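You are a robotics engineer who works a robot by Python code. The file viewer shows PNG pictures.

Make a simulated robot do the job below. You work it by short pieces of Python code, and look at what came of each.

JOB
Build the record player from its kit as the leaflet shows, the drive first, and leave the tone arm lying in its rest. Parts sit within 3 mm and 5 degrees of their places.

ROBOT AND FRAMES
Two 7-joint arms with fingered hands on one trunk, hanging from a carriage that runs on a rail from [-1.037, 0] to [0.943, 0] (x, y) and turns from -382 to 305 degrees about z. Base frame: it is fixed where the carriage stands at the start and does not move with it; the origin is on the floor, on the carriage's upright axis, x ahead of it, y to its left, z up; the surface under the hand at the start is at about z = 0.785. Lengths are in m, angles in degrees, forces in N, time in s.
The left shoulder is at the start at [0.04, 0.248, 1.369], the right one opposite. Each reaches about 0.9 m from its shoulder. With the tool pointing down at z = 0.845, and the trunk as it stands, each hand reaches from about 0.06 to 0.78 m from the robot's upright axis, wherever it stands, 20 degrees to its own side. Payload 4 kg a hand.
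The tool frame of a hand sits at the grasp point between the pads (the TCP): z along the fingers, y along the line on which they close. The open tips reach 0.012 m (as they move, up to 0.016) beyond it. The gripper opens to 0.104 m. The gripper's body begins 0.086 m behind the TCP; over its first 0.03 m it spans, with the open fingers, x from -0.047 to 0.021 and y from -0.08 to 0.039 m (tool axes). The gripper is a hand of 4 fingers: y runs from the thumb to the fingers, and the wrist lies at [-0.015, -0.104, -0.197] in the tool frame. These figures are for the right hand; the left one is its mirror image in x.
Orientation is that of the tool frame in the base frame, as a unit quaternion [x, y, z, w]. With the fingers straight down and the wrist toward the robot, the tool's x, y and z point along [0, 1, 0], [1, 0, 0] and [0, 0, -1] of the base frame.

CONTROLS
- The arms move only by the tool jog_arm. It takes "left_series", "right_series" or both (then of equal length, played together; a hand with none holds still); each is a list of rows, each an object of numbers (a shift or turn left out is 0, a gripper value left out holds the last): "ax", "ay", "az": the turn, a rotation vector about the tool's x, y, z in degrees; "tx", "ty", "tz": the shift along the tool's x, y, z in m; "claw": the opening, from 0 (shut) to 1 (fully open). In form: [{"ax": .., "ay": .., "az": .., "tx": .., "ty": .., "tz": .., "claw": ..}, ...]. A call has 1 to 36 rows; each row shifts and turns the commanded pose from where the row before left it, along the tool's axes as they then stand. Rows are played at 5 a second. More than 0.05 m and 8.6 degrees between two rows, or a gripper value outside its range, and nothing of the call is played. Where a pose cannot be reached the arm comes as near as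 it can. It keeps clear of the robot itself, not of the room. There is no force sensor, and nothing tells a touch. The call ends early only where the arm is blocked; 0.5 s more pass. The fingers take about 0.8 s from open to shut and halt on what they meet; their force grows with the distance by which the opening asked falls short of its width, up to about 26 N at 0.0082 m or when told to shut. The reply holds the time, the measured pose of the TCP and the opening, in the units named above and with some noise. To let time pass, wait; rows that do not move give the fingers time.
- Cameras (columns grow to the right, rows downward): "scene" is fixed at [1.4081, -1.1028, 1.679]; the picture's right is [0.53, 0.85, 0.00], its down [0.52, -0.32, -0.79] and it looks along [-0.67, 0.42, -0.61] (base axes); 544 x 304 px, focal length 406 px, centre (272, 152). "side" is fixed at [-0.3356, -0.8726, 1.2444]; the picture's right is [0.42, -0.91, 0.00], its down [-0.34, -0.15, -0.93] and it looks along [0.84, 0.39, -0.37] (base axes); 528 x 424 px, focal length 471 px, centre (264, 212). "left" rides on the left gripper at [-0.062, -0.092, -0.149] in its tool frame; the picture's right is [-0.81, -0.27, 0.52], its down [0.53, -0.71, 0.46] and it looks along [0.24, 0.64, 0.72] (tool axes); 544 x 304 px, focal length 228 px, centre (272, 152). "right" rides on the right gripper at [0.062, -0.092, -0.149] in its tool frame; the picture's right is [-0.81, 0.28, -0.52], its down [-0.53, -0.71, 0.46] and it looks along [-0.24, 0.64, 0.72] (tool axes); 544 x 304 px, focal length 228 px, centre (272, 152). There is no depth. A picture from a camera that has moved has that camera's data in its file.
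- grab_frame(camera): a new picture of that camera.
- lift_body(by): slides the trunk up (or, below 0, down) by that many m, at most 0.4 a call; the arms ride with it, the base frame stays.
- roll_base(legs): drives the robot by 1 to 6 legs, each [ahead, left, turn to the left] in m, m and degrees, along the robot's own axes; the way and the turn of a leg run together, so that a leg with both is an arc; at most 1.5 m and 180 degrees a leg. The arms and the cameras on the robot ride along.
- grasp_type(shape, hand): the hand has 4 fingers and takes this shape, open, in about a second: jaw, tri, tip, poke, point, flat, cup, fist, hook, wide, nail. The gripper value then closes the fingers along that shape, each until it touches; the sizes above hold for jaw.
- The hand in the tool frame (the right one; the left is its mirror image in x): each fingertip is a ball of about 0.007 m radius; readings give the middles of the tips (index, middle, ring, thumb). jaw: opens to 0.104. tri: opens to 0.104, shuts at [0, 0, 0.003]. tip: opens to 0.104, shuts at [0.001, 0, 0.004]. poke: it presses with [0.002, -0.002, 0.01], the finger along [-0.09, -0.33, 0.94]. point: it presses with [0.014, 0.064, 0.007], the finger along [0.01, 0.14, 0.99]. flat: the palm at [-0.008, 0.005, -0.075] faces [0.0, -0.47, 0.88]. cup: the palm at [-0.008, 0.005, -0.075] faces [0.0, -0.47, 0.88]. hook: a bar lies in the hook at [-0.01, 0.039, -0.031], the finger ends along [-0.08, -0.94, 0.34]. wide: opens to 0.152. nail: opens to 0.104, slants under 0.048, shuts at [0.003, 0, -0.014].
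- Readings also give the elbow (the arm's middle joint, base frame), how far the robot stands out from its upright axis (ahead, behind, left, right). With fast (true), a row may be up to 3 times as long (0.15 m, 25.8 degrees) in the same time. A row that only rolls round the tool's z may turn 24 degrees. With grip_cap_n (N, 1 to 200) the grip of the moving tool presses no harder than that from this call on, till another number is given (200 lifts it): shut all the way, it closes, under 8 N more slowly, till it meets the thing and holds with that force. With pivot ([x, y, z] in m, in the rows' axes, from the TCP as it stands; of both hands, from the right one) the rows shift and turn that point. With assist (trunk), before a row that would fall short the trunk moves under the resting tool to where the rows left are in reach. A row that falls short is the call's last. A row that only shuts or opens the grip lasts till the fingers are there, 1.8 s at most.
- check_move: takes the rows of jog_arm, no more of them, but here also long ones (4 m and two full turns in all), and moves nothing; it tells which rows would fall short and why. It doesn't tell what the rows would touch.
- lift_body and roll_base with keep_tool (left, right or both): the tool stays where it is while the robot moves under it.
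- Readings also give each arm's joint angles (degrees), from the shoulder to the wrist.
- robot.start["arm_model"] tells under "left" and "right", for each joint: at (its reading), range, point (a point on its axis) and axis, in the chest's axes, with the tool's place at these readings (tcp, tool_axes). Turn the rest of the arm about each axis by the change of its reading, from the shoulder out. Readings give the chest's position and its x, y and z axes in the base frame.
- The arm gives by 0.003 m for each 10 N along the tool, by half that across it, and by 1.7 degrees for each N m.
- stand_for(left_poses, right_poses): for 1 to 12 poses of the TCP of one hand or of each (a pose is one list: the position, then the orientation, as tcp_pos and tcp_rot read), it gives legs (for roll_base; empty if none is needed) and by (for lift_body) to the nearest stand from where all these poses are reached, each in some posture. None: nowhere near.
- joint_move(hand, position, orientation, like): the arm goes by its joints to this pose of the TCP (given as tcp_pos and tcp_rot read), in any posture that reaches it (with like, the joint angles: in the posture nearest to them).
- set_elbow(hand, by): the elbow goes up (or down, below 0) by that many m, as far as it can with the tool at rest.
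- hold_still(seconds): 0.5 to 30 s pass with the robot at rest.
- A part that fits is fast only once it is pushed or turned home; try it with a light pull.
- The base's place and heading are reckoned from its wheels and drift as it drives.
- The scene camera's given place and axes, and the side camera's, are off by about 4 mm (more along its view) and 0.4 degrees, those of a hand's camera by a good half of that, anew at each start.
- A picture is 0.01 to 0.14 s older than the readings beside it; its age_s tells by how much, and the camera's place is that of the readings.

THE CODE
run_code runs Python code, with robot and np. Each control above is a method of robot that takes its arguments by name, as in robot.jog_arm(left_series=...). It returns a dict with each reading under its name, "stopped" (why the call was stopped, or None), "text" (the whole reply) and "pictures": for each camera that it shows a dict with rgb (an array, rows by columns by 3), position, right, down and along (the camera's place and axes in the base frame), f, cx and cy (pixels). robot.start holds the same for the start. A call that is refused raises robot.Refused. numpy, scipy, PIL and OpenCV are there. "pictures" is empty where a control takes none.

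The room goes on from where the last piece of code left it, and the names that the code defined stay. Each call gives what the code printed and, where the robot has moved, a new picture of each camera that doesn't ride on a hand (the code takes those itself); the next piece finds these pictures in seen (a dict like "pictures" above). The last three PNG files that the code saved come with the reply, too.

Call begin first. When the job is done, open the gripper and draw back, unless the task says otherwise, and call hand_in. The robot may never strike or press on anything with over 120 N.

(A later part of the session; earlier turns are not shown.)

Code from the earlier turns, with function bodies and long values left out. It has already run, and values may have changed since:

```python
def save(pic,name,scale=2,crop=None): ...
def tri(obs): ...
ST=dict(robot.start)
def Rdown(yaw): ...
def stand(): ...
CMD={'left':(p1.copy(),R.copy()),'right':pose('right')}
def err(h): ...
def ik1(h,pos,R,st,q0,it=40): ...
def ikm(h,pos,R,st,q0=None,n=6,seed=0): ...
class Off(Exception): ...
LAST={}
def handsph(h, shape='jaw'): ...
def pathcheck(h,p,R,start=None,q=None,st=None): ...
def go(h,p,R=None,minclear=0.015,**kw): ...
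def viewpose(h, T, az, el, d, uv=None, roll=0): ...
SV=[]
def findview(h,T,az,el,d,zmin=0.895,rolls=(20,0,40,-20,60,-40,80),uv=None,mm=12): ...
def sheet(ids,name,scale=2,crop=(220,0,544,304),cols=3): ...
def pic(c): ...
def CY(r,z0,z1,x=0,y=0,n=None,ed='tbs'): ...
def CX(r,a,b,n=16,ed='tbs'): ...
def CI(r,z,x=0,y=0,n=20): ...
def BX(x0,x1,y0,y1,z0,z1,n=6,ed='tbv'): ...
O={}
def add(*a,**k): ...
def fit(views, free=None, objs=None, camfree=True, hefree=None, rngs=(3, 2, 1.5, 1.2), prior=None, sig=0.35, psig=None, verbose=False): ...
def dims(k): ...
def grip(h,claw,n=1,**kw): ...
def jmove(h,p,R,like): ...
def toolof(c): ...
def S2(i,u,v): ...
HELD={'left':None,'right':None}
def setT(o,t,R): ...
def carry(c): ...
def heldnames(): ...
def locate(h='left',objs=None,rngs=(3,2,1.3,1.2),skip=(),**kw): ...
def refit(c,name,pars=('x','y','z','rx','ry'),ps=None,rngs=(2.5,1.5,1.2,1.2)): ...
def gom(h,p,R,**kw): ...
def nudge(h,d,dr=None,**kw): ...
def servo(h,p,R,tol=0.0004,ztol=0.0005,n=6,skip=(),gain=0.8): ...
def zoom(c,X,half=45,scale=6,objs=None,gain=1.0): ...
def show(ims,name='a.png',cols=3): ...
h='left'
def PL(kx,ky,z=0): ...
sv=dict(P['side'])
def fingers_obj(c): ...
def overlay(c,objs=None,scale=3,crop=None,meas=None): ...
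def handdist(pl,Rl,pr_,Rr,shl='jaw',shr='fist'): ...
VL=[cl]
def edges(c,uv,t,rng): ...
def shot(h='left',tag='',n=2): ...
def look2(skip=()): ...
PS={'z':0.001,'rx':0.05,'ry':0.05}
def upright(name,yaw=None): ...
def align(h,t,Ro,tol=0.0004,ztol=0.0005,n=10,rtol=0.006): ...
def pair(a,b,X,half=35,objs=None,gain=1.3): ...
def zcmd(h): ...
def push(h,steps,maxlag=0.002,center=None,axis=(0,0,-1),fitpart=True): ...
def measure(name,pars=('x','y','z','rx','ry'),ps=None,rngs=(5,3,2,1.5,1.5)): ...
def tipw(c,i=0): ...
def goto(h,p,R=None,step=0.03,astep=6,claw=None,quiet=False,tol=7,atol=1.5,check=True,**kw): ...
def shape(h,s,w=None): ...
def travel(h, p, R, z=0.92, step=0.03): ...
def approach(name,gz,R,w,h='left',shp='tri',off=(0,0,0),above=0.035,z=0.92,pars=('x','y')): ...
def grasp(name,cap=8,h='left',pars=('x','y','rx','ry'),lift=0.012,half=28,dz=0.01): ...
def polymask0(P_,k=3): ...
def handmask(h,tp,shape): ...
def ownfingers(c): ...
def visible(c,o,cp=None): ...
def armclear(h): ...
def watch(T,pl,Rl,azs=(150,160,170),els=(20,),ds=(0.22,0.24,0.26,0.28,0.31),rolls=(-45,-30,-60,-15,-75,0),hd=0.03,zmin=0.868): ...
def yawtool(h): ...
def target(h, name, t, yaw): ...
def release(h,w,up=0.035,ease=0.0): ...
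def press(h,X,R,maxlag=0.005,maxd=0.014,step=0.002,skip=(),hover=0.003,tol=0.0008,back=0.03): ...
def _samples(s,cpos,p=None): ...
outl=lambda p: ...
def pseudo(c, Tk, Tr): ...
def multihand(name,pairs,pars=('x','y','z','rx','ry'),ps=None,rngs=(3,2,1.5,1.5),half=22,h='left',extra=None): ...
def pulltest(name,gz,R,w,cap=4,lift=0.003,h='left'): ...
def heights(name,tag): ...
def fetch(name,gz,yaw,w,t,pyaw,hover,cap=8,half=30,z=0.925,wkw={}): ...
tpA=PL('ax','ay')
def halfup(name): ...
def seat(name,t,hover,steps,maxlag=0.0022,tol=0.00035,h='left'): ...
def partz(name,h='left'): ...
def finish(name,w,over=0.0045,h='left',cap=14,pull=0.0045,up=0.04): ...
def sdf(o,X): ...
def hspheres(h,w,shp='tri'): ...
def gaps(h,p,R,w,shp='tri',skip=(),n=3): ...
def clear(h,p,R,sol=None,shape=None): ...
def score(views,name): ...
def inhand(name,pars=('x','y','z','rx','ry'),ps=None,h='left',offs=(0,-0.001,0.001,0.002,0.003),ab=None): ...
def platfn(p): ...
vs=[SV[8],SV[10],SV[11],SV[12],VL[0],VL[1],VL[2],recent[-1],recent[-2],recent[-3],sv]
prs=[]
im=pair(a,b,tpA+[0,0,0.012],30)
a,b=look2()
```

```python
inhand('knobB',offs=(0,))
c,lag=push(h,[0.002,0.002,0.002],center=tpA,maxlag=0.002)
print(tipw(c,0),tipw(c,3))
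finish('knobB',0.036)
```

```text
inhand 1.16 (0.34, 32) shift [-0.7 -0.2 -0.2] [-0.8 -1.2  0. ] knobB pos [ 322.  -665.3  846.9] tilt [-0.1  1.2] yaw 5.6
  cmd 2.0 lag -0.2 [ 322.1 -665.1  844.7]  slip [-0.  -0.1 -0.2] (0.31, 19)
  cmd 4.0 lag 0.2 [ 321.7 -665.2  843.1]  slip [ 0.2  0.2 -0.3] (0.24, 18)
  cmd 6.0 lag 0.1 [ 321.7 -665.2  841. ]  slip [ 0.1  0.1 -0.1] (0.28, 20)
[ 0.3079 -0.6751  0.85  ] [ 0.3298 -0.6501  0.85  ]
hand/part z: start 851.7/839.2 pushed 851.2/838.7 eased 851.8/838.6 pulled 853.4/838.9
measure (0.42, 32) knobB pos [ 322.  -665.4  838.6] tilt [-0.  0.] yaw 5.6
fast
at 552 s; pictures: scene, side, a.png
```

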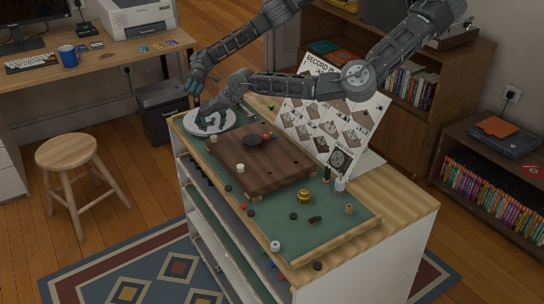

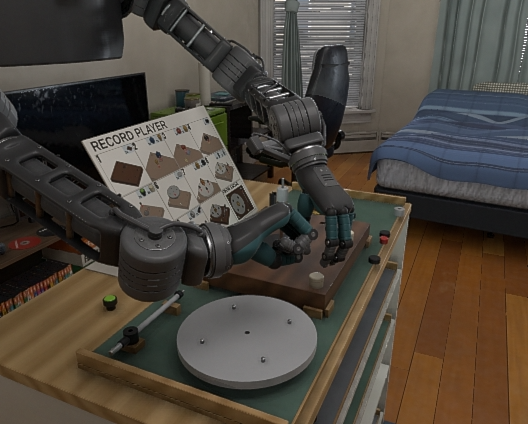

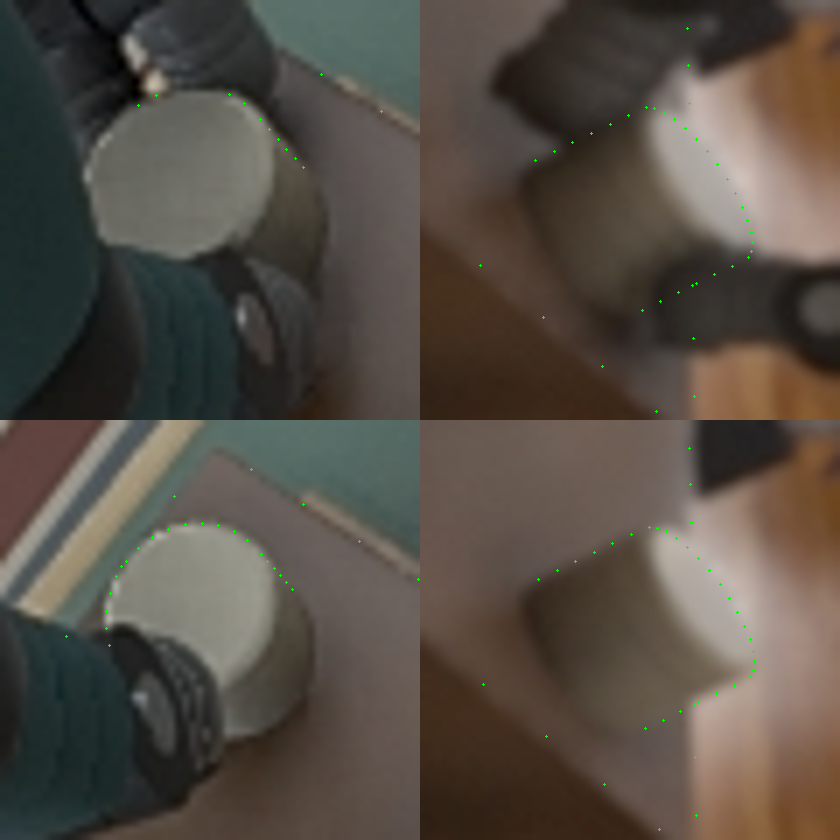

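```python
O['knobB'].p['z']=0.8393
pp,RR=CMD['right'];go('right',pp+[-0.15,0.05,0.10],quiet=True);O['hand_right'].on=False
nudge(h,[0.05,0,0.06]);shape(h,'fist')
n0=len(SV)
def survey(lst,h='left',**kw):
    out=[]
    for T,az,el,d in lst:
        v=findview(h,T,az,el,d,**kw)
        if v is None or (handdist(*v,*CMD['right'],'fist','fist')<0.04 if h=='left' else False): print('no view',T,az,el,d);continue
        try: gom(h,*v,quiet=True)
        except Off as e: print('off',str(e)[:200]);continue
        c=locate(h);out.append(c);print(len(SV)-1,T,az,el,d,armclear(h),c['cov'][:3]*1000)
    return out
O['hand_left'].on=False
VA=survey([((0.2,-0.43,0.81),-20,55,0.30),((0.19,-0.40,0.81),-10,40,0.28),((0.17,-0.46,0.81),10,50,0.27),((0.17,-0.45,0.81),-45,50,0.28),((0.2,-0.58,0.82),20,45,0.3)],zmin=0.90)
sheet(VA[:4],'a.png',2.2,cols=2)
```

```text
455 (0.2, -0.43, 0.81) -20 55 0.3 0.071 [0.2182 0.2387 0.2339]
no view (0.19, -0.4, 0.81) -10 40 0.28
456 (0.17, -0.46, 0.81) 10 50 0.27 0.032 [0.1699 0.1876 0.2553]
no view (0.17, -0.45, 0.81) -45 50 0.28
457 (0.2, -0.58, 0.82) 20 45 0.3 0.035 [0.1487 0.2456 0.1961]
at 562 s; pictures: scene, side, a.png
```

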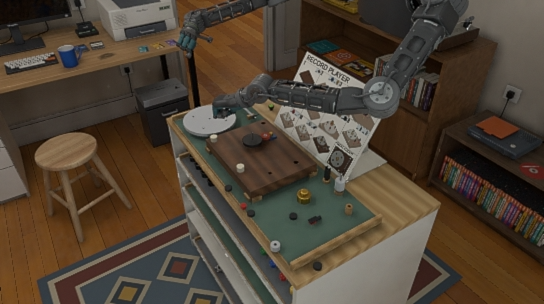

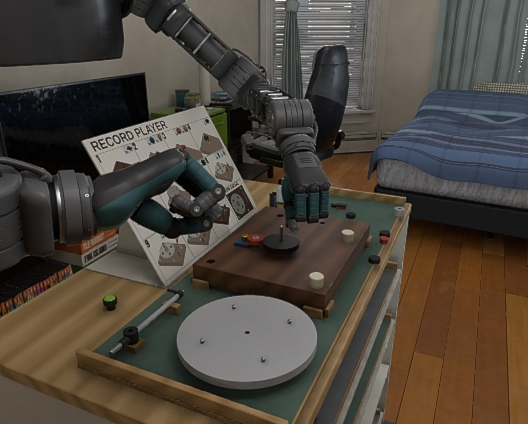

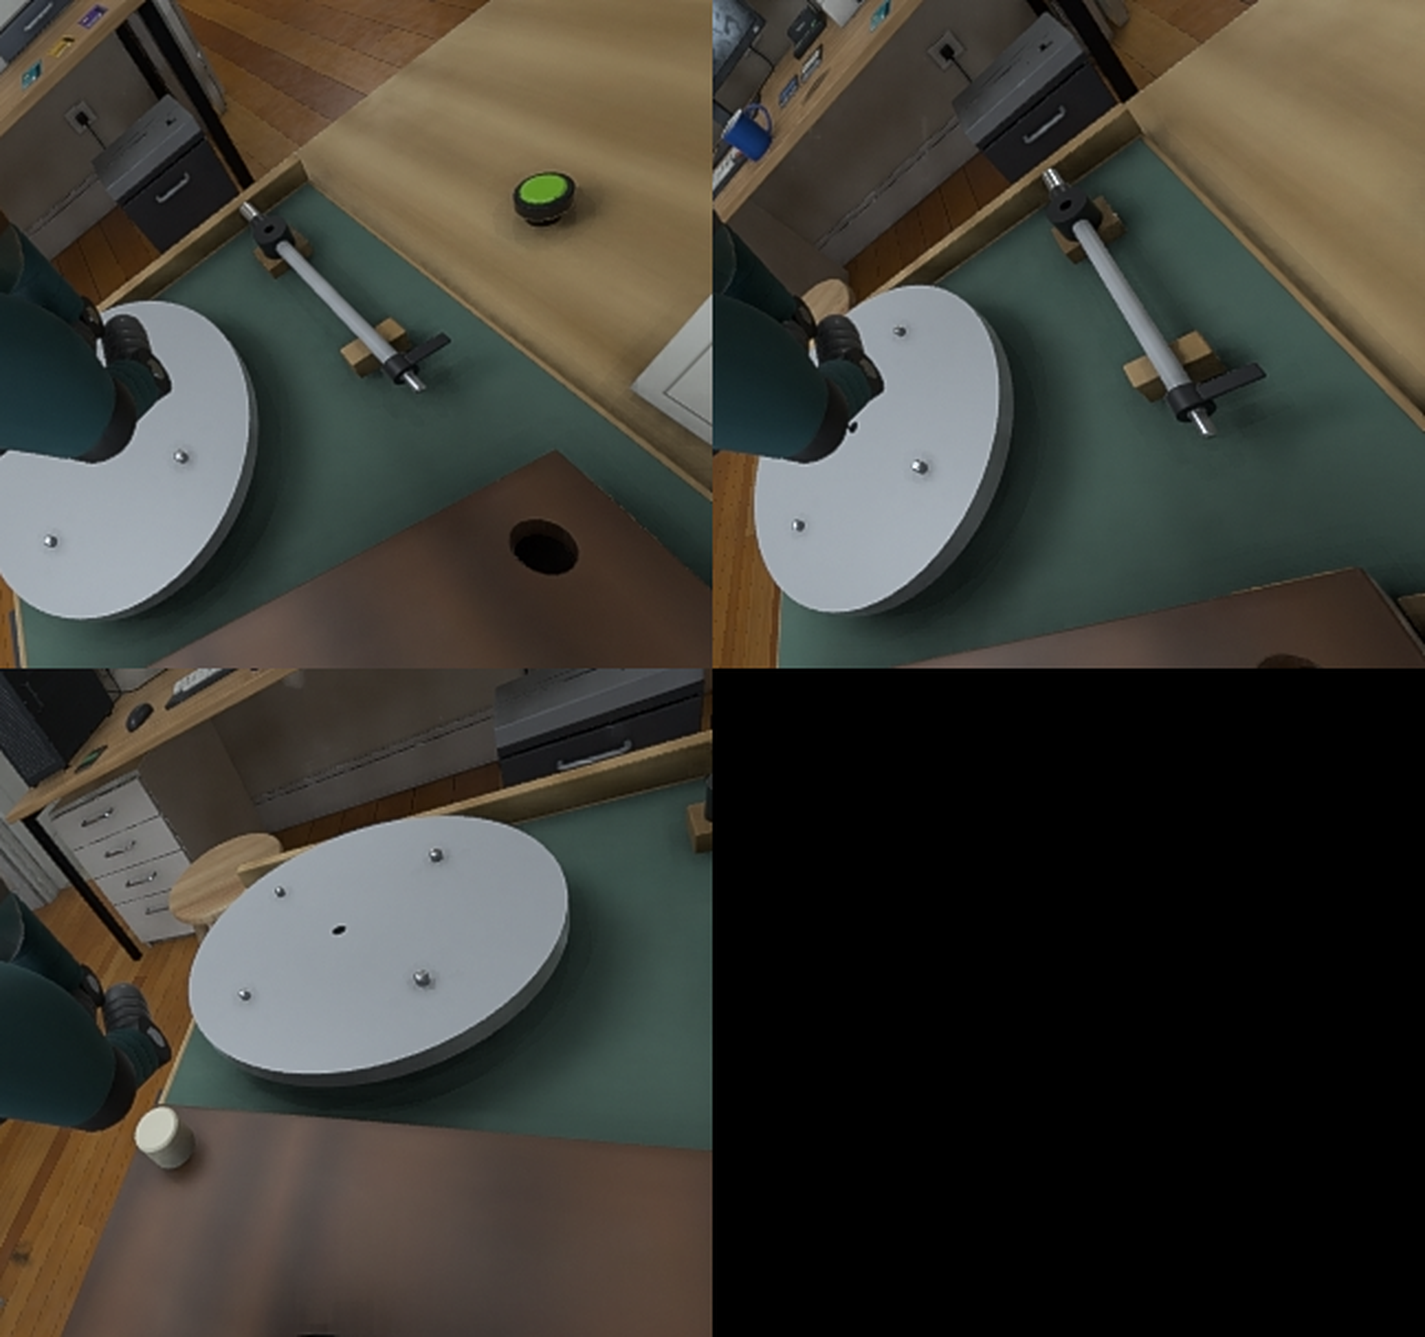

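```python
def A(i,u,v): return (pic(VA[i]),220+(u%712.8)/2.2,(v%668.8)/2.2)
def SS(u,v): return (pic(sv),60+u/3,90+v/3)
fe=dict(lamp=[A(0,543,187),SS(151,626),S2(7,81,78)],hub=[A(0,269,229),A(1,1066,205),SS(212,718)],rear=[A(0,246,208),A(1,1050,175),SS(155,786)],front=[A(0,421,387),A(1,1210,432),SS(372,604)],
 lift=[A(0,447,338),A(1,1262,370),SS(322,601)],rimb=[A(0,299,160),A(1,1127,104),SS(52,785)])
for k,v in fe.items(): print(k,*tri(v))
show([zoom(VA[0],tri(fe['lamp'])[0],20,9,[],1.4),zoom(sv,tri(fe['lamp'])[0],20,9,[],1.4),zoom(VA[1],tri(fe['hub'])[0],25,7.2,[],1.6),zoom(sv,tri(fe['hub'])[0],25,7.2,[],1.6),zoom(VA[1],tri(fe['front'])[0]+[-0.015,0,0],30,6,[],1.6),zoom(VA[0],tri(fe['front'])[0],30,6,[],1.6),zoom(sv,tri(fe['front'])[0],25,7.2,[],1.6),zoom(VA[2],[0.2177,-0.5665,0.832],15,12,['platter'],1.)],cols=4)
```

```text
lamp [ 0.1867 -0.3424  0.8066] [array([1.4, 1. ]), array([-0.8, -0.5]), array([-0.5,  0.6])]
hub [ 0.1101 -0.4531  0.8268] [array([ 0.1, -0. ]), array([-0.2, -0. ]), array([0., 0.])]
rear [ 0.0676 -0.4531  0.8172] [array([-0.1,  0.1]), array([-0. ,  0.2]), array([-0.3, -0.1])]
front [ 0.2454 -0.4532  0.8161] [array([-0.6,  0.7]), array([-0.1,  0.5]), array([-0.7, -0.2])]
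lift [ 0.2327 -0.4296  0.8187] [array([-0., -0.]), array([0., 0.]), array([0., 0.])]
rimb [ 0.0529 -0.4029  0.812 ] [array([-0.3, -0.7]), array([0.1, 1.6]), array([-0.5, -0.3])]
at 562 s; pictures: a.png
```

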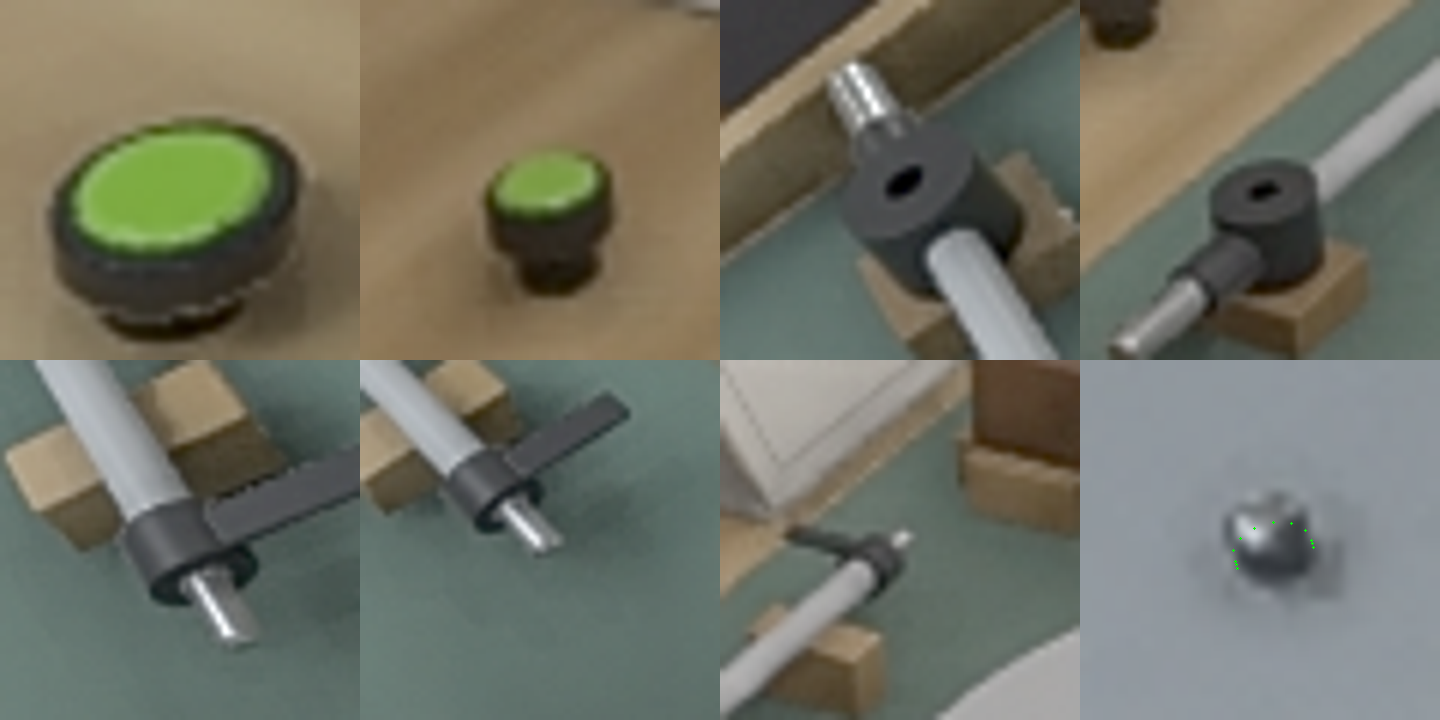

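```python
def armfn(p):
    z=p.za
    return [CY(p.rh,0,p.hh,n=24),CI(p.rb,p.hh,n=12),CX(p.rt,(p.rh,0,z),(p.c0,0,z),n=56,ed='s'),CX(p.rc,(p.c0,0,z),(p.c1,0,z),n=16),CX(p.rp,(p.c1,0,z),(p.c2,0,z),n=12,ed='ts'),
      CX(p.rr,(-p.rh+0.001,0,z),(-p.d1,0,z),n=12,ed='ts'),CX(p.rs,(-p.d1,0,z),(-p.d2,0,z),n=16,ed='ts'),BX(p.l0,p.l1,0.005,p.ly,p.lz-0.002,p.lz,n=4,ed='t')]
add('arm',armfn,(0.1101,-0.4531,0.807),za=0.0095,rh=0.011,hh=0.0198,rb=0.0035,rt=0.0045,c0=0.118,rc=0.0063,c1=0.126,rp=0.0026,c2=0.136,rr=0.0055,d1=0.024,rs=0.0036,d2=0.043,l0=0.119,l1=0.126,ly=0.024,lz=0.012)
add('lamp',lambda p:[CY(p.r,0,p.h0,ed='sB'),CY(p.r2,p.h0,p.h,ed='sTB'),CI(p.r3,p.h3)],(0.1867,-0.3424,0.785),r=0.0075,h0=0.011,r2=0.012,h=0.0195,r3=0.009,h3=0.0213)
add('riml',lambda p:[BX(-p.a,p.a,-p.b,p.b,-0.02,0,n=24,ed='t')],(0.052,-0.5636,0.8139),a=0.005,b=0.16)
add('blk1',lambda p:[BX(-p.a,p.a,-p.b,p.b,0,p.h,n=4)],(0.1101,-0.4531,0.795),a=0.012,b=0.012,h=0.012)
add('blk2',lambda p:[BX(-p.a,p.a,-p.b,p.b,0,p.h,n=4)],(0.208,-0.4531,0.795),a=0.005,b=0.016,h=0.017)
O['platter'].p.update(ph=0.004,pr=0.003)
for c in VA:c['old']=True
vs=VA+[sv,SV[7],SV[8],SV[11],VL[0]]
im=[overlay(VA[1],None,3,(330,50,500,220)),overlay(sv,None,3,(70,250,240,420))]
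fit(vs,{'arm':['x','y','z','rz','ry']+dims('arm'),'lamp':['x','y']+dims('lamp'),'riml':['x','y','rz'],'blk1':['x','y','a','b','h'],'blk2':['x','y','a','b','h'],'platter':['ph','pr']},objs=['plinth'],rngs=(4,3,2,1.5,1.2),verbose=True,psig={'ry':0.01,'lz':0.002,'za':0.002,'ph':0.001})
show(im+[overlay(VA[1],None,3,(330,50,500,220)),overlay(sv,None,3,(70,250,240,420))],cols=2)
```

```text
arm (0.35, 1029) x=108.8(0.1) y=-453.2(0.1) z=807.3(0.6) rz=0.0(0.0) ry=0.3(0.1) za=9.2(0.6) rh=10.7(0.0) hh=17.5(0.6) rb=2.9(0.1) rt=3.9(0.0) c0=119.2(0.2) rc=6.4(0.0) c1=127.8(0.1) rp=1.6(0.1) c2=136.9(0.2) rr=3.7(0.1) d1=24.2(0.2) rs=3.2(0.1) d2=41.6(0.2) l0=120.4(0.2) l1=127.5(0.2) ly=23.8(0.1) lz=12.6(0.6)
lamp (0.29, 327) x=185.7(0.1) y=-343.0(0.1) r=7.0(0.1) h0=11.3(0.2) r2=11.5(0.1) h=20.6(0.2) r3=9.0(0.1) h3=21.0(0.1)
riml (0.26, 390) x=54.0(0.1) y=-563.3(0.1) rz=0.3(0.1)
blk1 (0.44, 157) x=108.9(0.2) y=-455.5(0.1) a=11.4(0.2) b=12.2(0.1) h=12.8(0.3)
blk2 (0.29, 189) x=208.8(0.1) y=-453.3(0.1) a=5.8(0.1) b=14.8(0.0) h=16.5(0.1)
platter (0.25, 1133) ph=0.7(0.1) pr=2.8(0.0)
at 562 s; pictures: a.png
```

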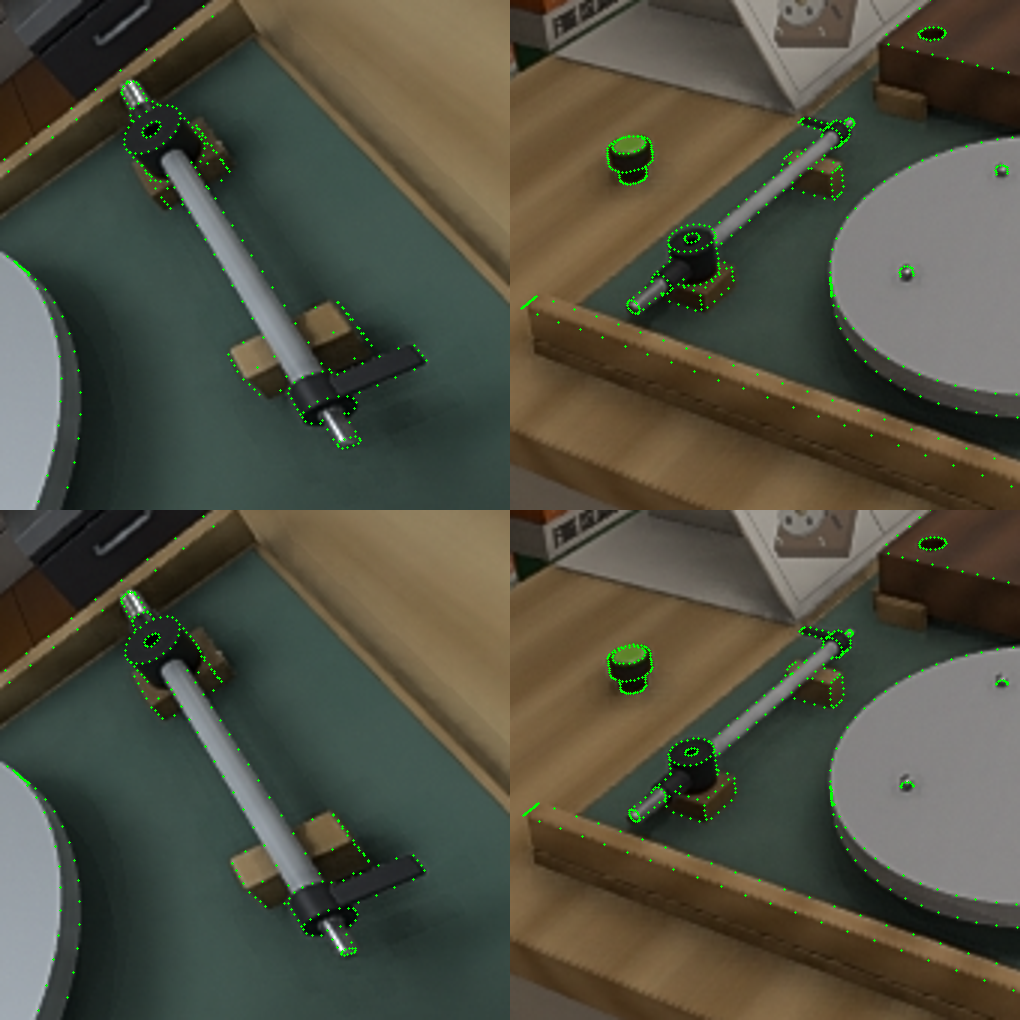

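```python
for k in('riml','blk1'):O[k].use=False
O['platter'].p.update(ph=0.004,pr=0.003)
def platfn(p):
    L=[CY(p.r,-p.t,0,n=72),CI(p.rh,0,n=14)]
    for k in range(4):
        a=np.pi/4+k*np.pi/2;L.append(CY(p.pr,0,p.ph,p.R*np.cos(a),p.R*np.sin(a),n=9,ed=''))
    return L
O['platter'].fn=platfn
ROBJ=['plinth','sub','idler','platter','arm','blk2','knobB','knobA']
def locate(h='left',objs=None,rngs=None,skip=(),**kw):
    c=shot(h);carry(c);rngs=rngs or((3,2,1.3,1.2) if h=='left' else(4,2.5,2,2))
    objs=[k for k in (objs or([k for k in O if O[k].on and O[k].use] if h=='left' else ROBJ)) if k not in heldnames() and k not in skip]
    c['fit']=fit([c],objs=objs,rngs=rngs,**kw);c['cov']=LAST['cov'];carry(c);return c
def look2(skip=()):
    order=('right','left') if HELD['right'] else('left','right');out={}
    for k in order: out[k]=locate(k,skip=skip);fingers_obj(out[k])
    return out['left'],out['right']
def handdist(pl,Rl,pr_,Rr,shl=None,shr=None):
    def sp(h,s):
        s=s or ST[h+'_shape'];return hspheres(h,max(ST[h+'_width'],0.036),s) if s in('tri','tip','jaw') else handsph(h,'fist' if s=='fist' else 'jaw')
    a=sp('left',shl);b=sp('right',shr);A_=a[:,:3]@Rl.T+pl;B=b[:,:3]@Rr.T+pr_
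    return float((np.linalg.norm(A_[:,None]-B[None],axis=2)-a[:,3][:,None]-b[:,3][None]).min())
def watchL(T,pr_,Rr,azs=(20,10,30,0),els=(25,32),ds=(0.2,0.22,0.24,0.27,0.3),rolls=(45,30,60,15,75,0),hd=0.03,zmin=0.868,move=True):
    for d in ds:
      for az in azs:
        for el in els:
          for roll in rolls:
            p,R=viewpose('left',T,az,el,d,uv=(414,140),roll=roll);cl=clear('left',p,R,shape='fist')
            if cl[0]<0.03 or cl[1]<zmin or min(handdist(p,R,pr_+[0,0,k],Rr,'fist','tri') for k in(0,0.03,0.06))<hd or handdist(p,R,*CMD['right'],'fist')<hd: continue
            s=handsph('left','fist');X=s[:,:3]@R.T+p
            if min((sdf(o,X)-s[:,3]).min() for o in O.values() if o.on and not hasattr(o,'hand'))<0.02: continue
            k=pathcheck('left',p+[0,0,0.05],R);k2=k and pathcheck('left',p,R,start=(p+[0,0,0.05],R),q=k[3])
            if k2 and min(k[0],k2[0])>0.025 and min(k[2],k2[2])>12:
                print('watchL',az,el,d,roll,k[:3],k2[:3])
                if move: gom('left',p+[0,0,0.05],R,quiet=True);gom('left',p,R,quiet=True)
                return
    raise Off('no watch pose')
tl=PL('lx','ly');gl=O['lamp'].T()[0]+[0,0,0.0198]
for y_ in(300,315,330):
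    for g in(gl,tl+[0,0,0.012]):
        o=ik1('right',g,Rdown(y_),stand(),[40,45,-70,95,-30,-45,-20]);o2=ikm('right',g,Rdown(y_),stand(),ST['right_joint angles'],n=0)
        print(y_,gaps('right',g,Rdown(y_),0.035,skip=['lamp']),o and (o[0],o[1],clear('right',g,Rdown(y_),o,'tri')),o2 and (o2[0][0],o2[0][1]))
print(ST['right_joint angles'],pathcheck('right',gl+[0,0,0.15],Rdown(310)))
```

```text
300 [('arm', 49.3), ('leaf', 50.8), ('blk2', 52.6)] (29.7, array([ 10.,  59., -53., 114.,  32., -35.,  16.]), (0.045, 0.793)) (29.7, array([ 35.,  64., -83., 114.,  24., -29.,  36.]))
300 [('plinth', 0.5), ('leaf', 39.7), ('idler', 46.2)] (41.8, array([ 24.,  30., -53., 102.,  28., -57.,  14.]), (0.027, 0.84)) (41.8, array([ 49.,  38., -84., 102.,  32., -46.,  37.]))
315 [('leaf', 42.9), ('arm', 48.8), ('blk2', 53.9)] (33.3, array([ 18.,  61., -59., 111.,  55., -32., -11.]), (0.033, 0.793)) (33.3, array([  54.,   64., -102.,  111.,   46.,  -20.,   11.]))
315 [('plinth', 0.5), ('leaf', 40.5), ('motor', 42.3)] (45.3, array([ 29.,  32., -57.,  99.,  45., -53.,  -5.]), (0.04, 0.84)) (45.3, array([ 61.,  39., -97.,  99.,  50., -34.,  19.]))
330 [('leaf', 38.5), ('arm', 50.7), ('blk2', 53.9)] (37.6, array([ 23.,  60., -63., 106.,  75., -36., -40.]), (0.024, 0.793)) (31.4, array([  26.,   61.,  -66.,  106., -104.,   34.,  141.]))
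330 [('plinth', 0.5), ('motor', 39.1), ('pulley', 43.8)] (50.0, array([ 35.,  33., -61.,  94.,  61., -52., -26.]), (0.048, 0.84)) (2.0, array([  96.,   19., -145.,   94.,   -2.,    0.,   96.]))
[54.4, 41.2, -56.3, 48.0, -23.6, 60.7, 49.8] None
at 562 s; pictures: none, as the robot has not moved
```

```python
go('left',[0.55,-0.60,0.98],quiet=True)
go('right',[0.08,-0.55,1.12],quiet=True)
jmove('right',[0.08,-0.48,1.13],Rdown(315),[30,55,-60,105,50,-45,-10])
shape('right','tri',0.035)
go('right',[0.15,-0.40,0.95],Rdown(310));print(armclear('right'))
R=Rdown(308);gom('right',gl+[0,0,0.05],R,step=0.012);c=locate('right');print(c['fit'],c['cov'][:3]*1000,c['d'][:3]*1000,armclear('right'),ST['right_joint angles'])
save(overlay(c,None,2.5,(0,0,400,304)),'a.png',1)
```

```text
ik (40.6, array([ 58.,  65., -49., 103.,  94., -69., -24.]), array([-0.1062, -0.0876,  1.2507]), array([-0.0045, -0.4166,  1.3273]))
right at [ 0.0808 -0.4813  1.1294] [ 0.8 -1.3 -0.6] [ 0.  -0.1  0.2] [57.3, 64.8, -48.3, 103.1, 94.0, -69.9, -24.0] [-0.1053, -0.0885, 1.2468]
right at [ 0.1532 -0.4     0.952 ] err mm/deg [3.2 0.  2. ] [0.1 0.  0.1] w 0.0372
0.179
right at [ 0.1838 -0.344   0.8545] err mm/deg [-0.8 -0.7 -0.3] [ 0.3 -0.   0.1] w 0.0372
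{'plinth': (0.47, 52), 'sub': (0.37, 49), 'idler': (0.41, 40), 'arm': (0.8, 18), 'knobB': (0.51, 22)} [0.3263 0.2229 0.2647] [0.1669 0.3608 0.8761] 0.109 [22.2, 67.2, -61.7, 119.8, 46.4, -34.7, 7.5]
at 576 s; pictures: scene, side, a.png
```

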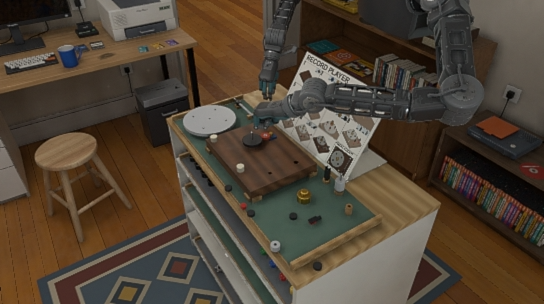

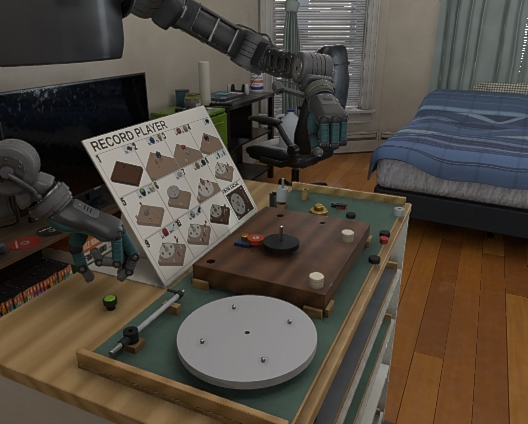

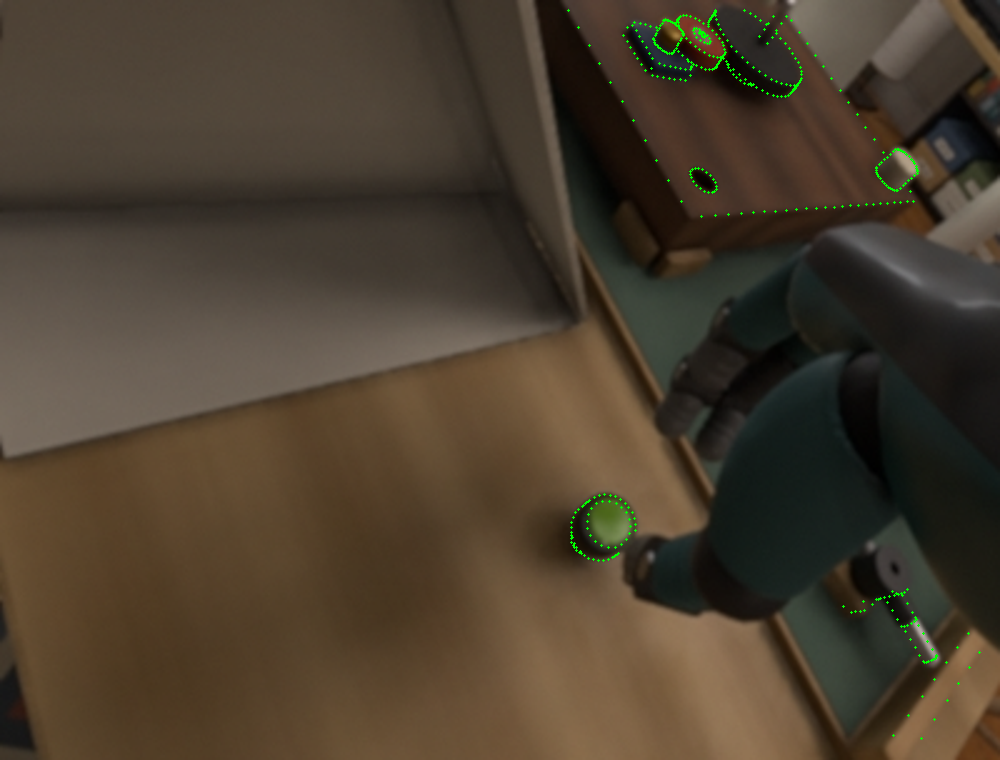

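```python
h='right';ROBJ.append('lamp');gl=O['lamp'].T()[0]+[0,0,0.021]
nudge(h,gl+[0,0,0.02]-toolof(c)[0],step=0.008);servo(h,gl+[0,0,0.02],R,tol=0.001,ztol=0.001)
nudge(h,[0,0,-0.02],step=0.005);c=servo(h,gl,R,tol=0.0005);print(c['fit'])
im=grasp('lamp',cap=7,h=h,dz=0.012,pars=('x','y'))
go(h,[*CMD[h][0][:2],0.91],step=0.015,quiet=True)
p,R=target(h,'lamp',tl+[0,0,0.008],315)
watchL(tl+[0,0,0.01],p,R)
travel(h,p,R,z=0.91,step=0.02);print(armclear('left'),armclear('right'))
a,b=inhand('lamp',h=h,offs=(0,-0.001,0.001,0.002,-0.002))
show(im+[zoom(x,tl+[0,0,0.015],30,6,o_,1.3) for o_ in(None,[]) for x in(a,b)],cols=4)
```

```text
servo 0 err [-0.35  0.21 -0.78] [-0.23  0.06 -0.11]
servo 6 err [ 0.34  0.58 -0.46] [ 0.13 -0.17 -0.15]
{'plinth': (0.46, 35), 'sub': (0.54, 19), 'platter': (0.45, 19), 'knobB': (0.72, 23), 'lamp': (0.45, 39)}
before (0.42, 39) lamp pos [ 185.8 -343.4  785. ] tilt [0. 0.] yaw 0.0
closed (0.57, 17) lamp pos [ 185.2 -343.2  785. ] tilt [0. 0.] yaw 0.0 w 0.0202 [[8.0, 17.3, 4.3], [-8.5, 13.3, 3.9], [-0.5, -19.8, 3.1]]
lifted (0.61, 14) lamp pos [ 185.4 -341.6  796.9] tilt [-0.2 -0.3] yaw -0.5 shift [ 0.3 -0.4  0. ]
watchL 20 25 0.27 45 (0.048, 0.97, 31.4) (0.034, 0.92, 34.8)
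0.031 0.066
inhand 0.71 (0.5, 51) shift [-0.9 -1.7 -0.6] [0.1 2.  0. ] lamp pos [ 320.9 -463.3  845.7] tilt [ 2.1 -0.1] yaw 6.8
at 593 s; pictures: scene, side, a.png
```

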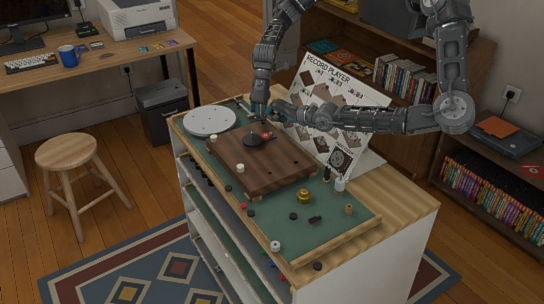

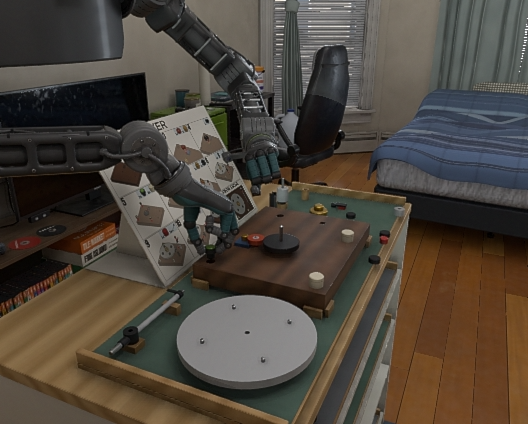

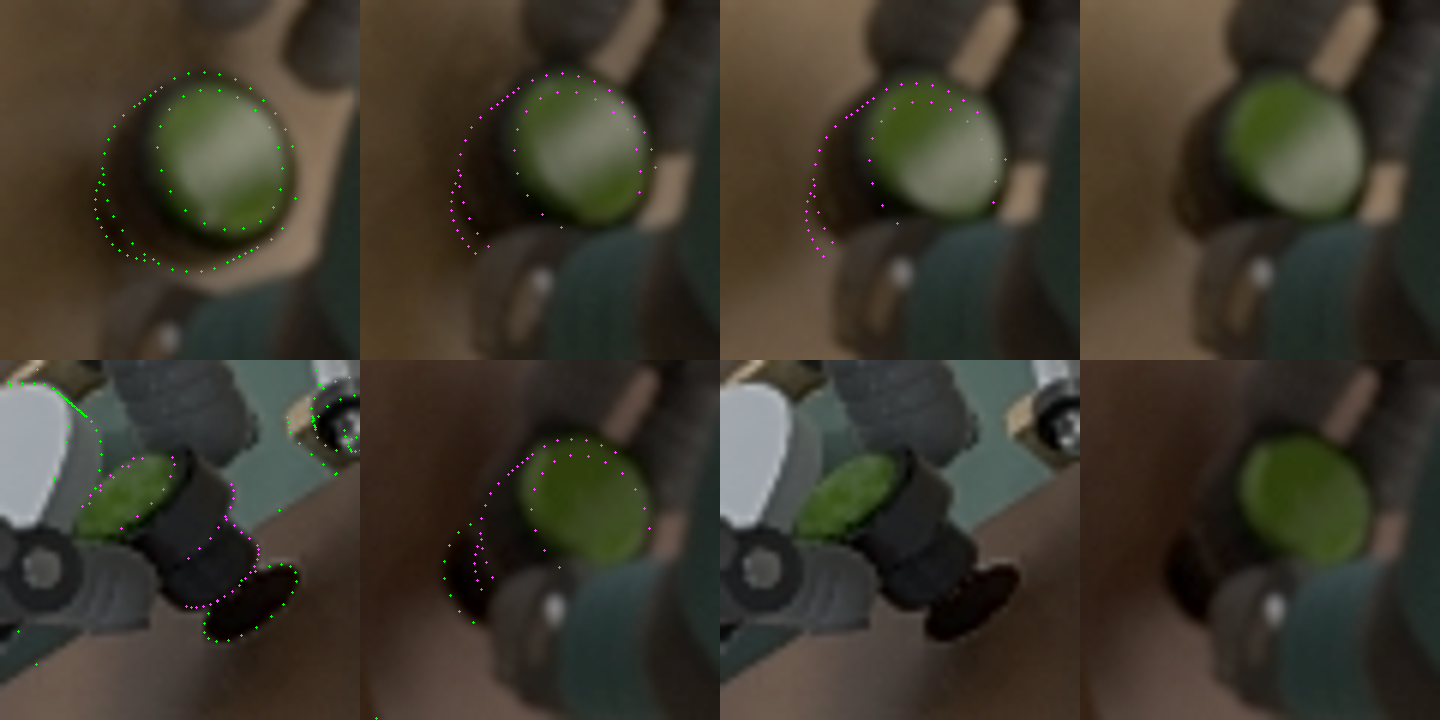

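```python
O['lamp'].fn=lambda p:[CY(p.r,0,p.h0,ed='sB'),CY(p.r2,p.h0,p.h,ed='sB'),CY(p.r3,p.h,p.h3,ed='T')]
O['lamp'].p.update(h3=0.0222,r3=0.0092,h=0.0198)
prs=[]
for y_ in(298,345,318):
    p,R=target(h,'lamp',tl+[0,0,0.008],y_);print(handdist(*CMD['left'],p,R));gom(h,p,R,quiet=True);prs.append(look2())
show(multihand('lamp',prs,h='right',half=24,extra=('h3','r'),ps=dict(PS,h3=0.001,r=0.0005)),cols=4);print(O['lamp'].p['h3'],O['lamp'].p['r'])
```

```text
0.07080699949310172
0.06635559844678157
0.06829461698463214
multi (0.38, 120) shift [1.9 0.4 1.2] [-0.4  1.5  0. ] lamp pos [ 324.7 -461.8  848.9] tilt [1.7 0.5] yaw 9.9 sd [ 0.17  0.14  0.1   9.97 11.39  0.14  0.11]
0.02107678157791423 0.007567504246039431
at 597 s; pictures: scene, side, a.png
```

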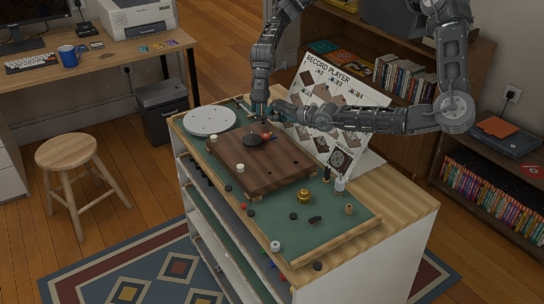

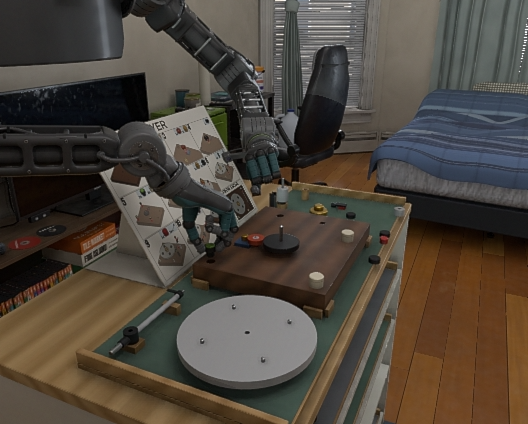

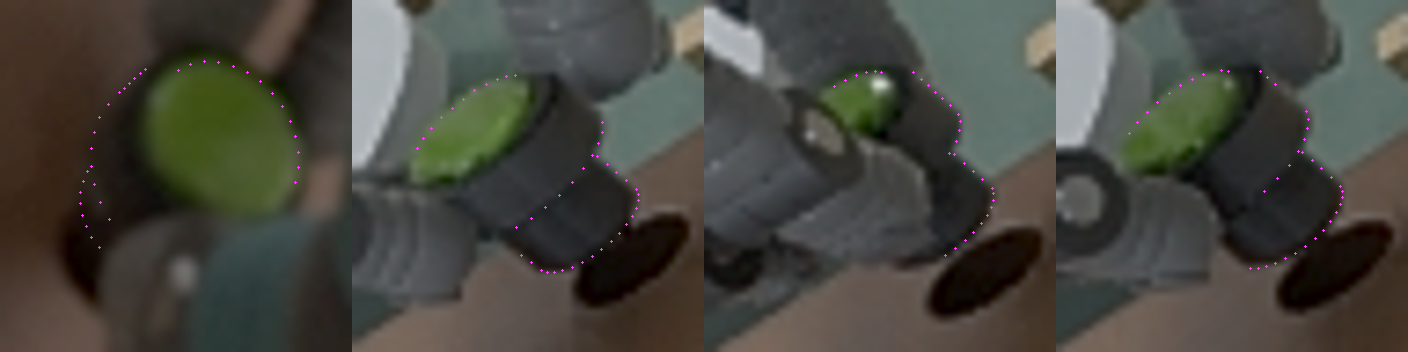

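```python
align(h,tl+[0,0,0.0015],upright('lamp'),tol=0.0004,ztol=0.0008)
a,b=look2();im=pair(a,b,tl+[0,0,0.01],30);T=O['lamp'].T();print(refit([a],'lamp',('x','y','z'),{'x':.0005,'y':.0005,'z':.0005}),(O['lamp'].T()[0]-tl)*1000);setT(O['lamp'],*T)
c,lag=push(h,[0.0025,0.0025,0.0025],center=tl,maxlag=0.002,fitpart=False)
a,b=look2();show(im+pair(a,b,tl+[0,0,0.01],30),cols=2)
```

```text
align 2 err [-0.06 -0.21 -0.65] [-0.03  0.08 -0.01]
(0.38, 28) [0.0855 0.3817 2.2313]
  cmd 2.5 lag -0.4 [ 321.7 -463.4  838.3] 
  cmd 5.0 lag -0.8 [ 321.8 -463.   835.4] 
  cmd 7.5 lag -1.4 [ 322.3 -463.1  832.3]
at 600 s; pictures: scene, side, a.png
```

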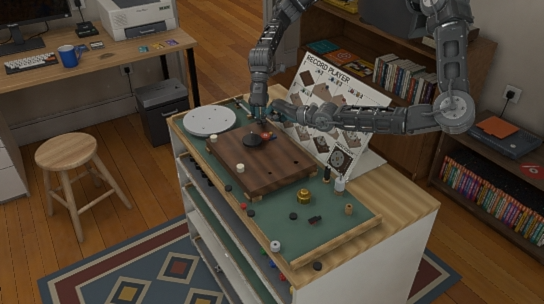

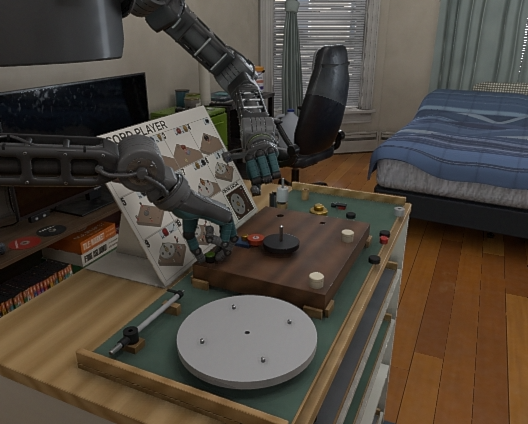

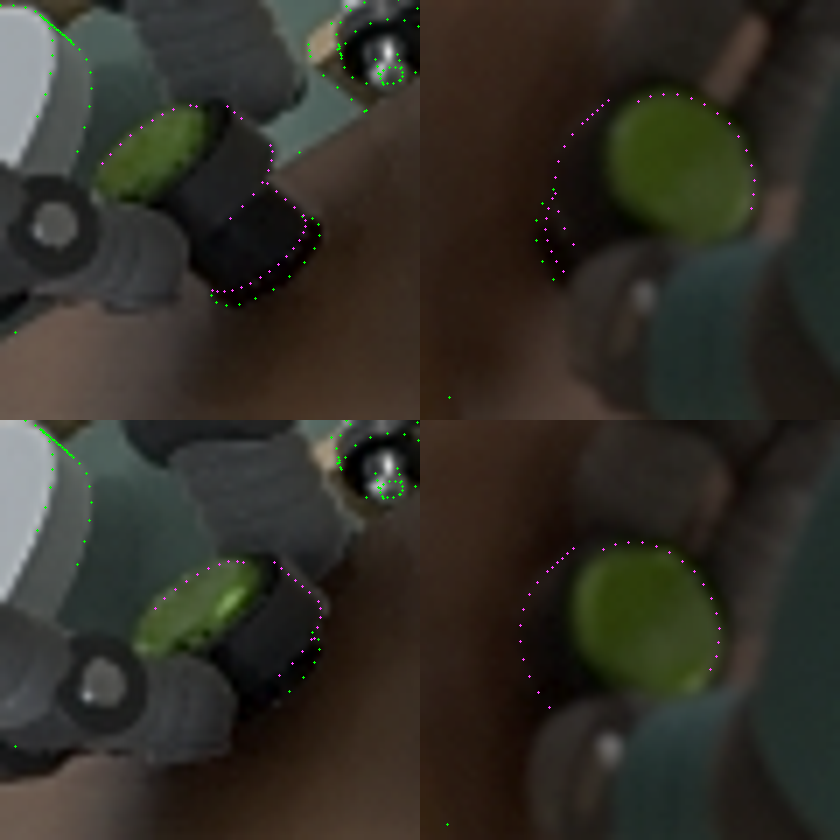

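```python
release(h,0.035,up=0.035)
setT(O['lamp'],tl-[0,0,0.0113],np.eye(3));a,b=measure('lamp',('x','y','z'));im=pair(a,b,tl+[0,0,0.005],30)
shape(h,'poke');grip(h,0)
press(h,O['lamp'].T()[0]+[0,0,0.0215],Rdown(318),skip=['lamp'],maxlag=0.0045)
a,b=measure('lamp',('x','y','z'));show(im+pair(a,b,tl+[0,0,0.005],30),cols=2)
def pulltest(name,gz,R,w,cap=4,lift=0.0045,h='left',shp='tri'):
    t=O[name].T()[0].copy();T0=O[name].T();g=t+[0,0,gz];shape(h,shp,w);travel(h,g+[0,0,0.012],R,z=g[2]+0.025);nudge(h,[0,0,-0.012],step=0.005);servo(h,g,R,tol=0.0007,ztol=0.0007,n=4)
    grip(h,0,grip_cap_n=cap);z0=partz(name,h)
    nudge(h,[0,0,lift],step=0.0015,check=False);z1=partz(name,h);fast=z1[1]-z0[1]<1.0
    print('pull: hand rose %.1f part rose %.1f'%(z1[0]-z0[0],z1[1]-z0[1]),'w',ST[h+'_width'],'fast' if fast else 'LOOSE')
    if not fast: nudge(h,[0,0,-lift],step=0.0015,check=False)
    release(h,w);setT(O[name],*T0);return pair(z1[2],z1[3],t+[0,0,gz-0.005],30)
im2=pulltest('lamp',0.0235,Rdown(318),0.035,h='right');a,b=measure('lamp',('x','y','z'));show(im2,'b.png')
```

```text
measure (0.3, 65) lamp pos [ 322.3 -463.1  828.1] tilt [0. 0.] yaw 0.0
servo 2 err [-0.57 -0.17  0.64] [-0.02 -0.04 -0.06]
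press cmd:tip-above-top 2:1.1 4:1.0 6:0.7 8:0.3 lag 6.0
measure (0.38, 70) lamp pos [ 321.9 -463.2  828.1] tilt [0. 0.] yaw 0.0
servo 2 err [0.27 0.06 0.45] [ 0.05 -0.13  0.03]
pull: hand rose 3.8 part rose -0.3 w 0.0162 fast
measure (0.32, 67) lamp pos [ 321.9 -463.2  828.1] tilt [0. 0.] yaw 0.0
at 623 s; pictures: scene, side, a.png, b.png
```

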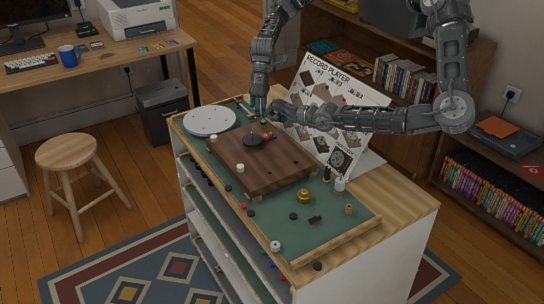

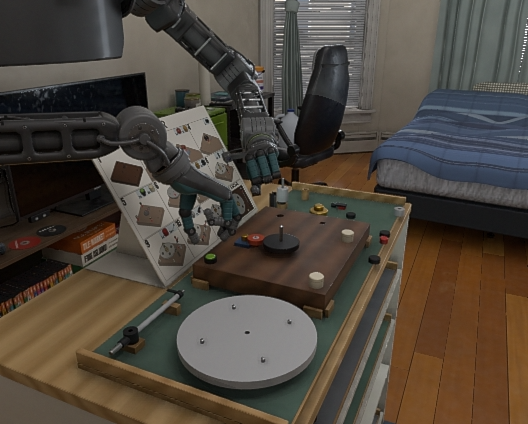

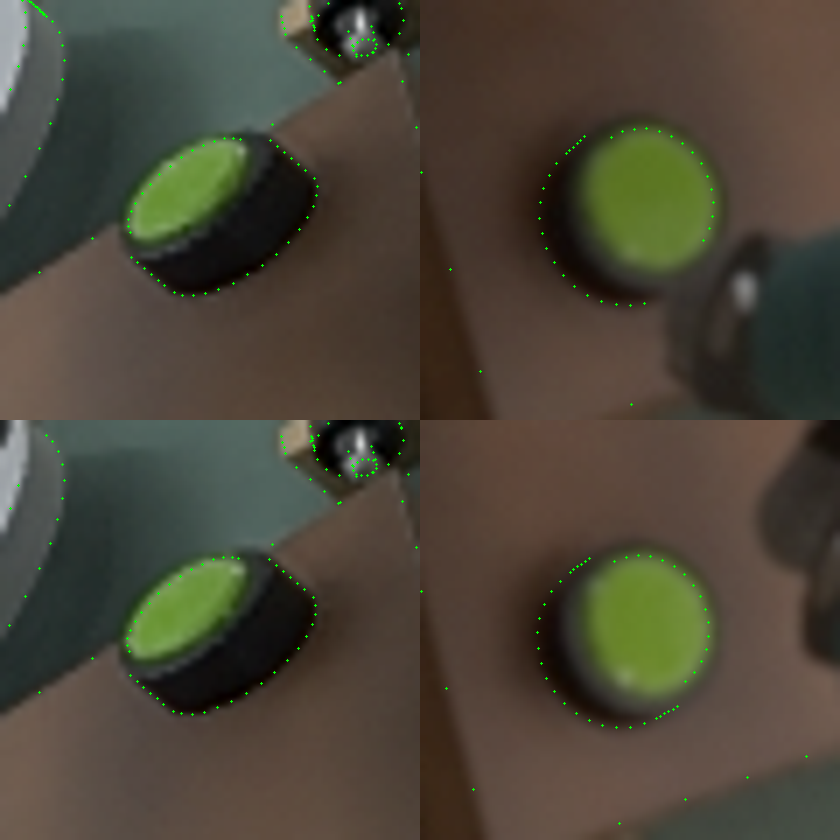

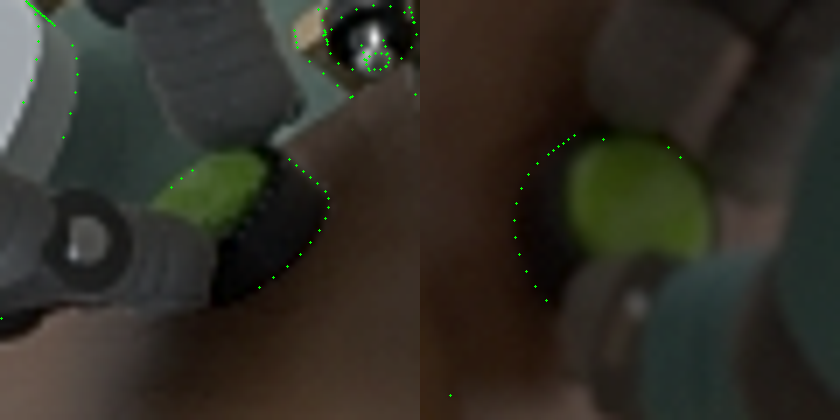

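```python
tp=O['pulley'].T()[0];Rp=Rdown(350);gp=tp+[0,0,0.0118]
print(gaps('right',gp,Rp,0.024,'tip',skip=['pulley']))
go('left',CMD['left'][0]+[0.12,-0.03,0.03],quiet=True)
watchL(tp+[0,0,0.008],gp,Rp,azs=(-30,-15,0,-45),els=(30,40))
go('right',[*CMD['right'][0][:2],0.905],quiet=True)
ROBJ=['plinth','sub','idler','platter','knobB','knobA','weight','post']
im=pulltest('pulley',0.0118,Rp,0.024,h='right',shp='tip',lift=0.004)
a,b=measure('pulley',('x','y','z'));measure('idler');measure('motor',('x','y','z'));measure('sub');show(im+pair(a,b,tp,45),cols=2)
```

```text
[('motor', 1.5), ('idler', 3.9), ('plinth', 8.7)]
watchL -15 30 0.2 30 (0.131, 0.936, 47.8) (0.105, 0.886, 55.4)
servo 1 err [ 0.56  0.39 -0.58] [ 0.08  0.09 -0.14]
pull: hand rose 4.8 part rose 2.3 w 0.0066 LOOSE
measure (0.41, 65) pulley pos [ 413.5 -486.3  847.5] tilt [0. 0.] yaw 0.0
measure (0.29, 89) idler pos [ 414.1 -510.6  848.1] tilt [0.1 0.4] yaw 0.0
measure (0.57, 28) motor pos [ 413.6 -486.3  818.2] tilt [-1.2 -0.9] yaw -0.0
measure (0.37, 115) sub pos [ 413.8 -563.4  860.2] tilt [-0.8 -0.2] yaw -0.0
at 640 s; pictures: scene, side, a.png
```

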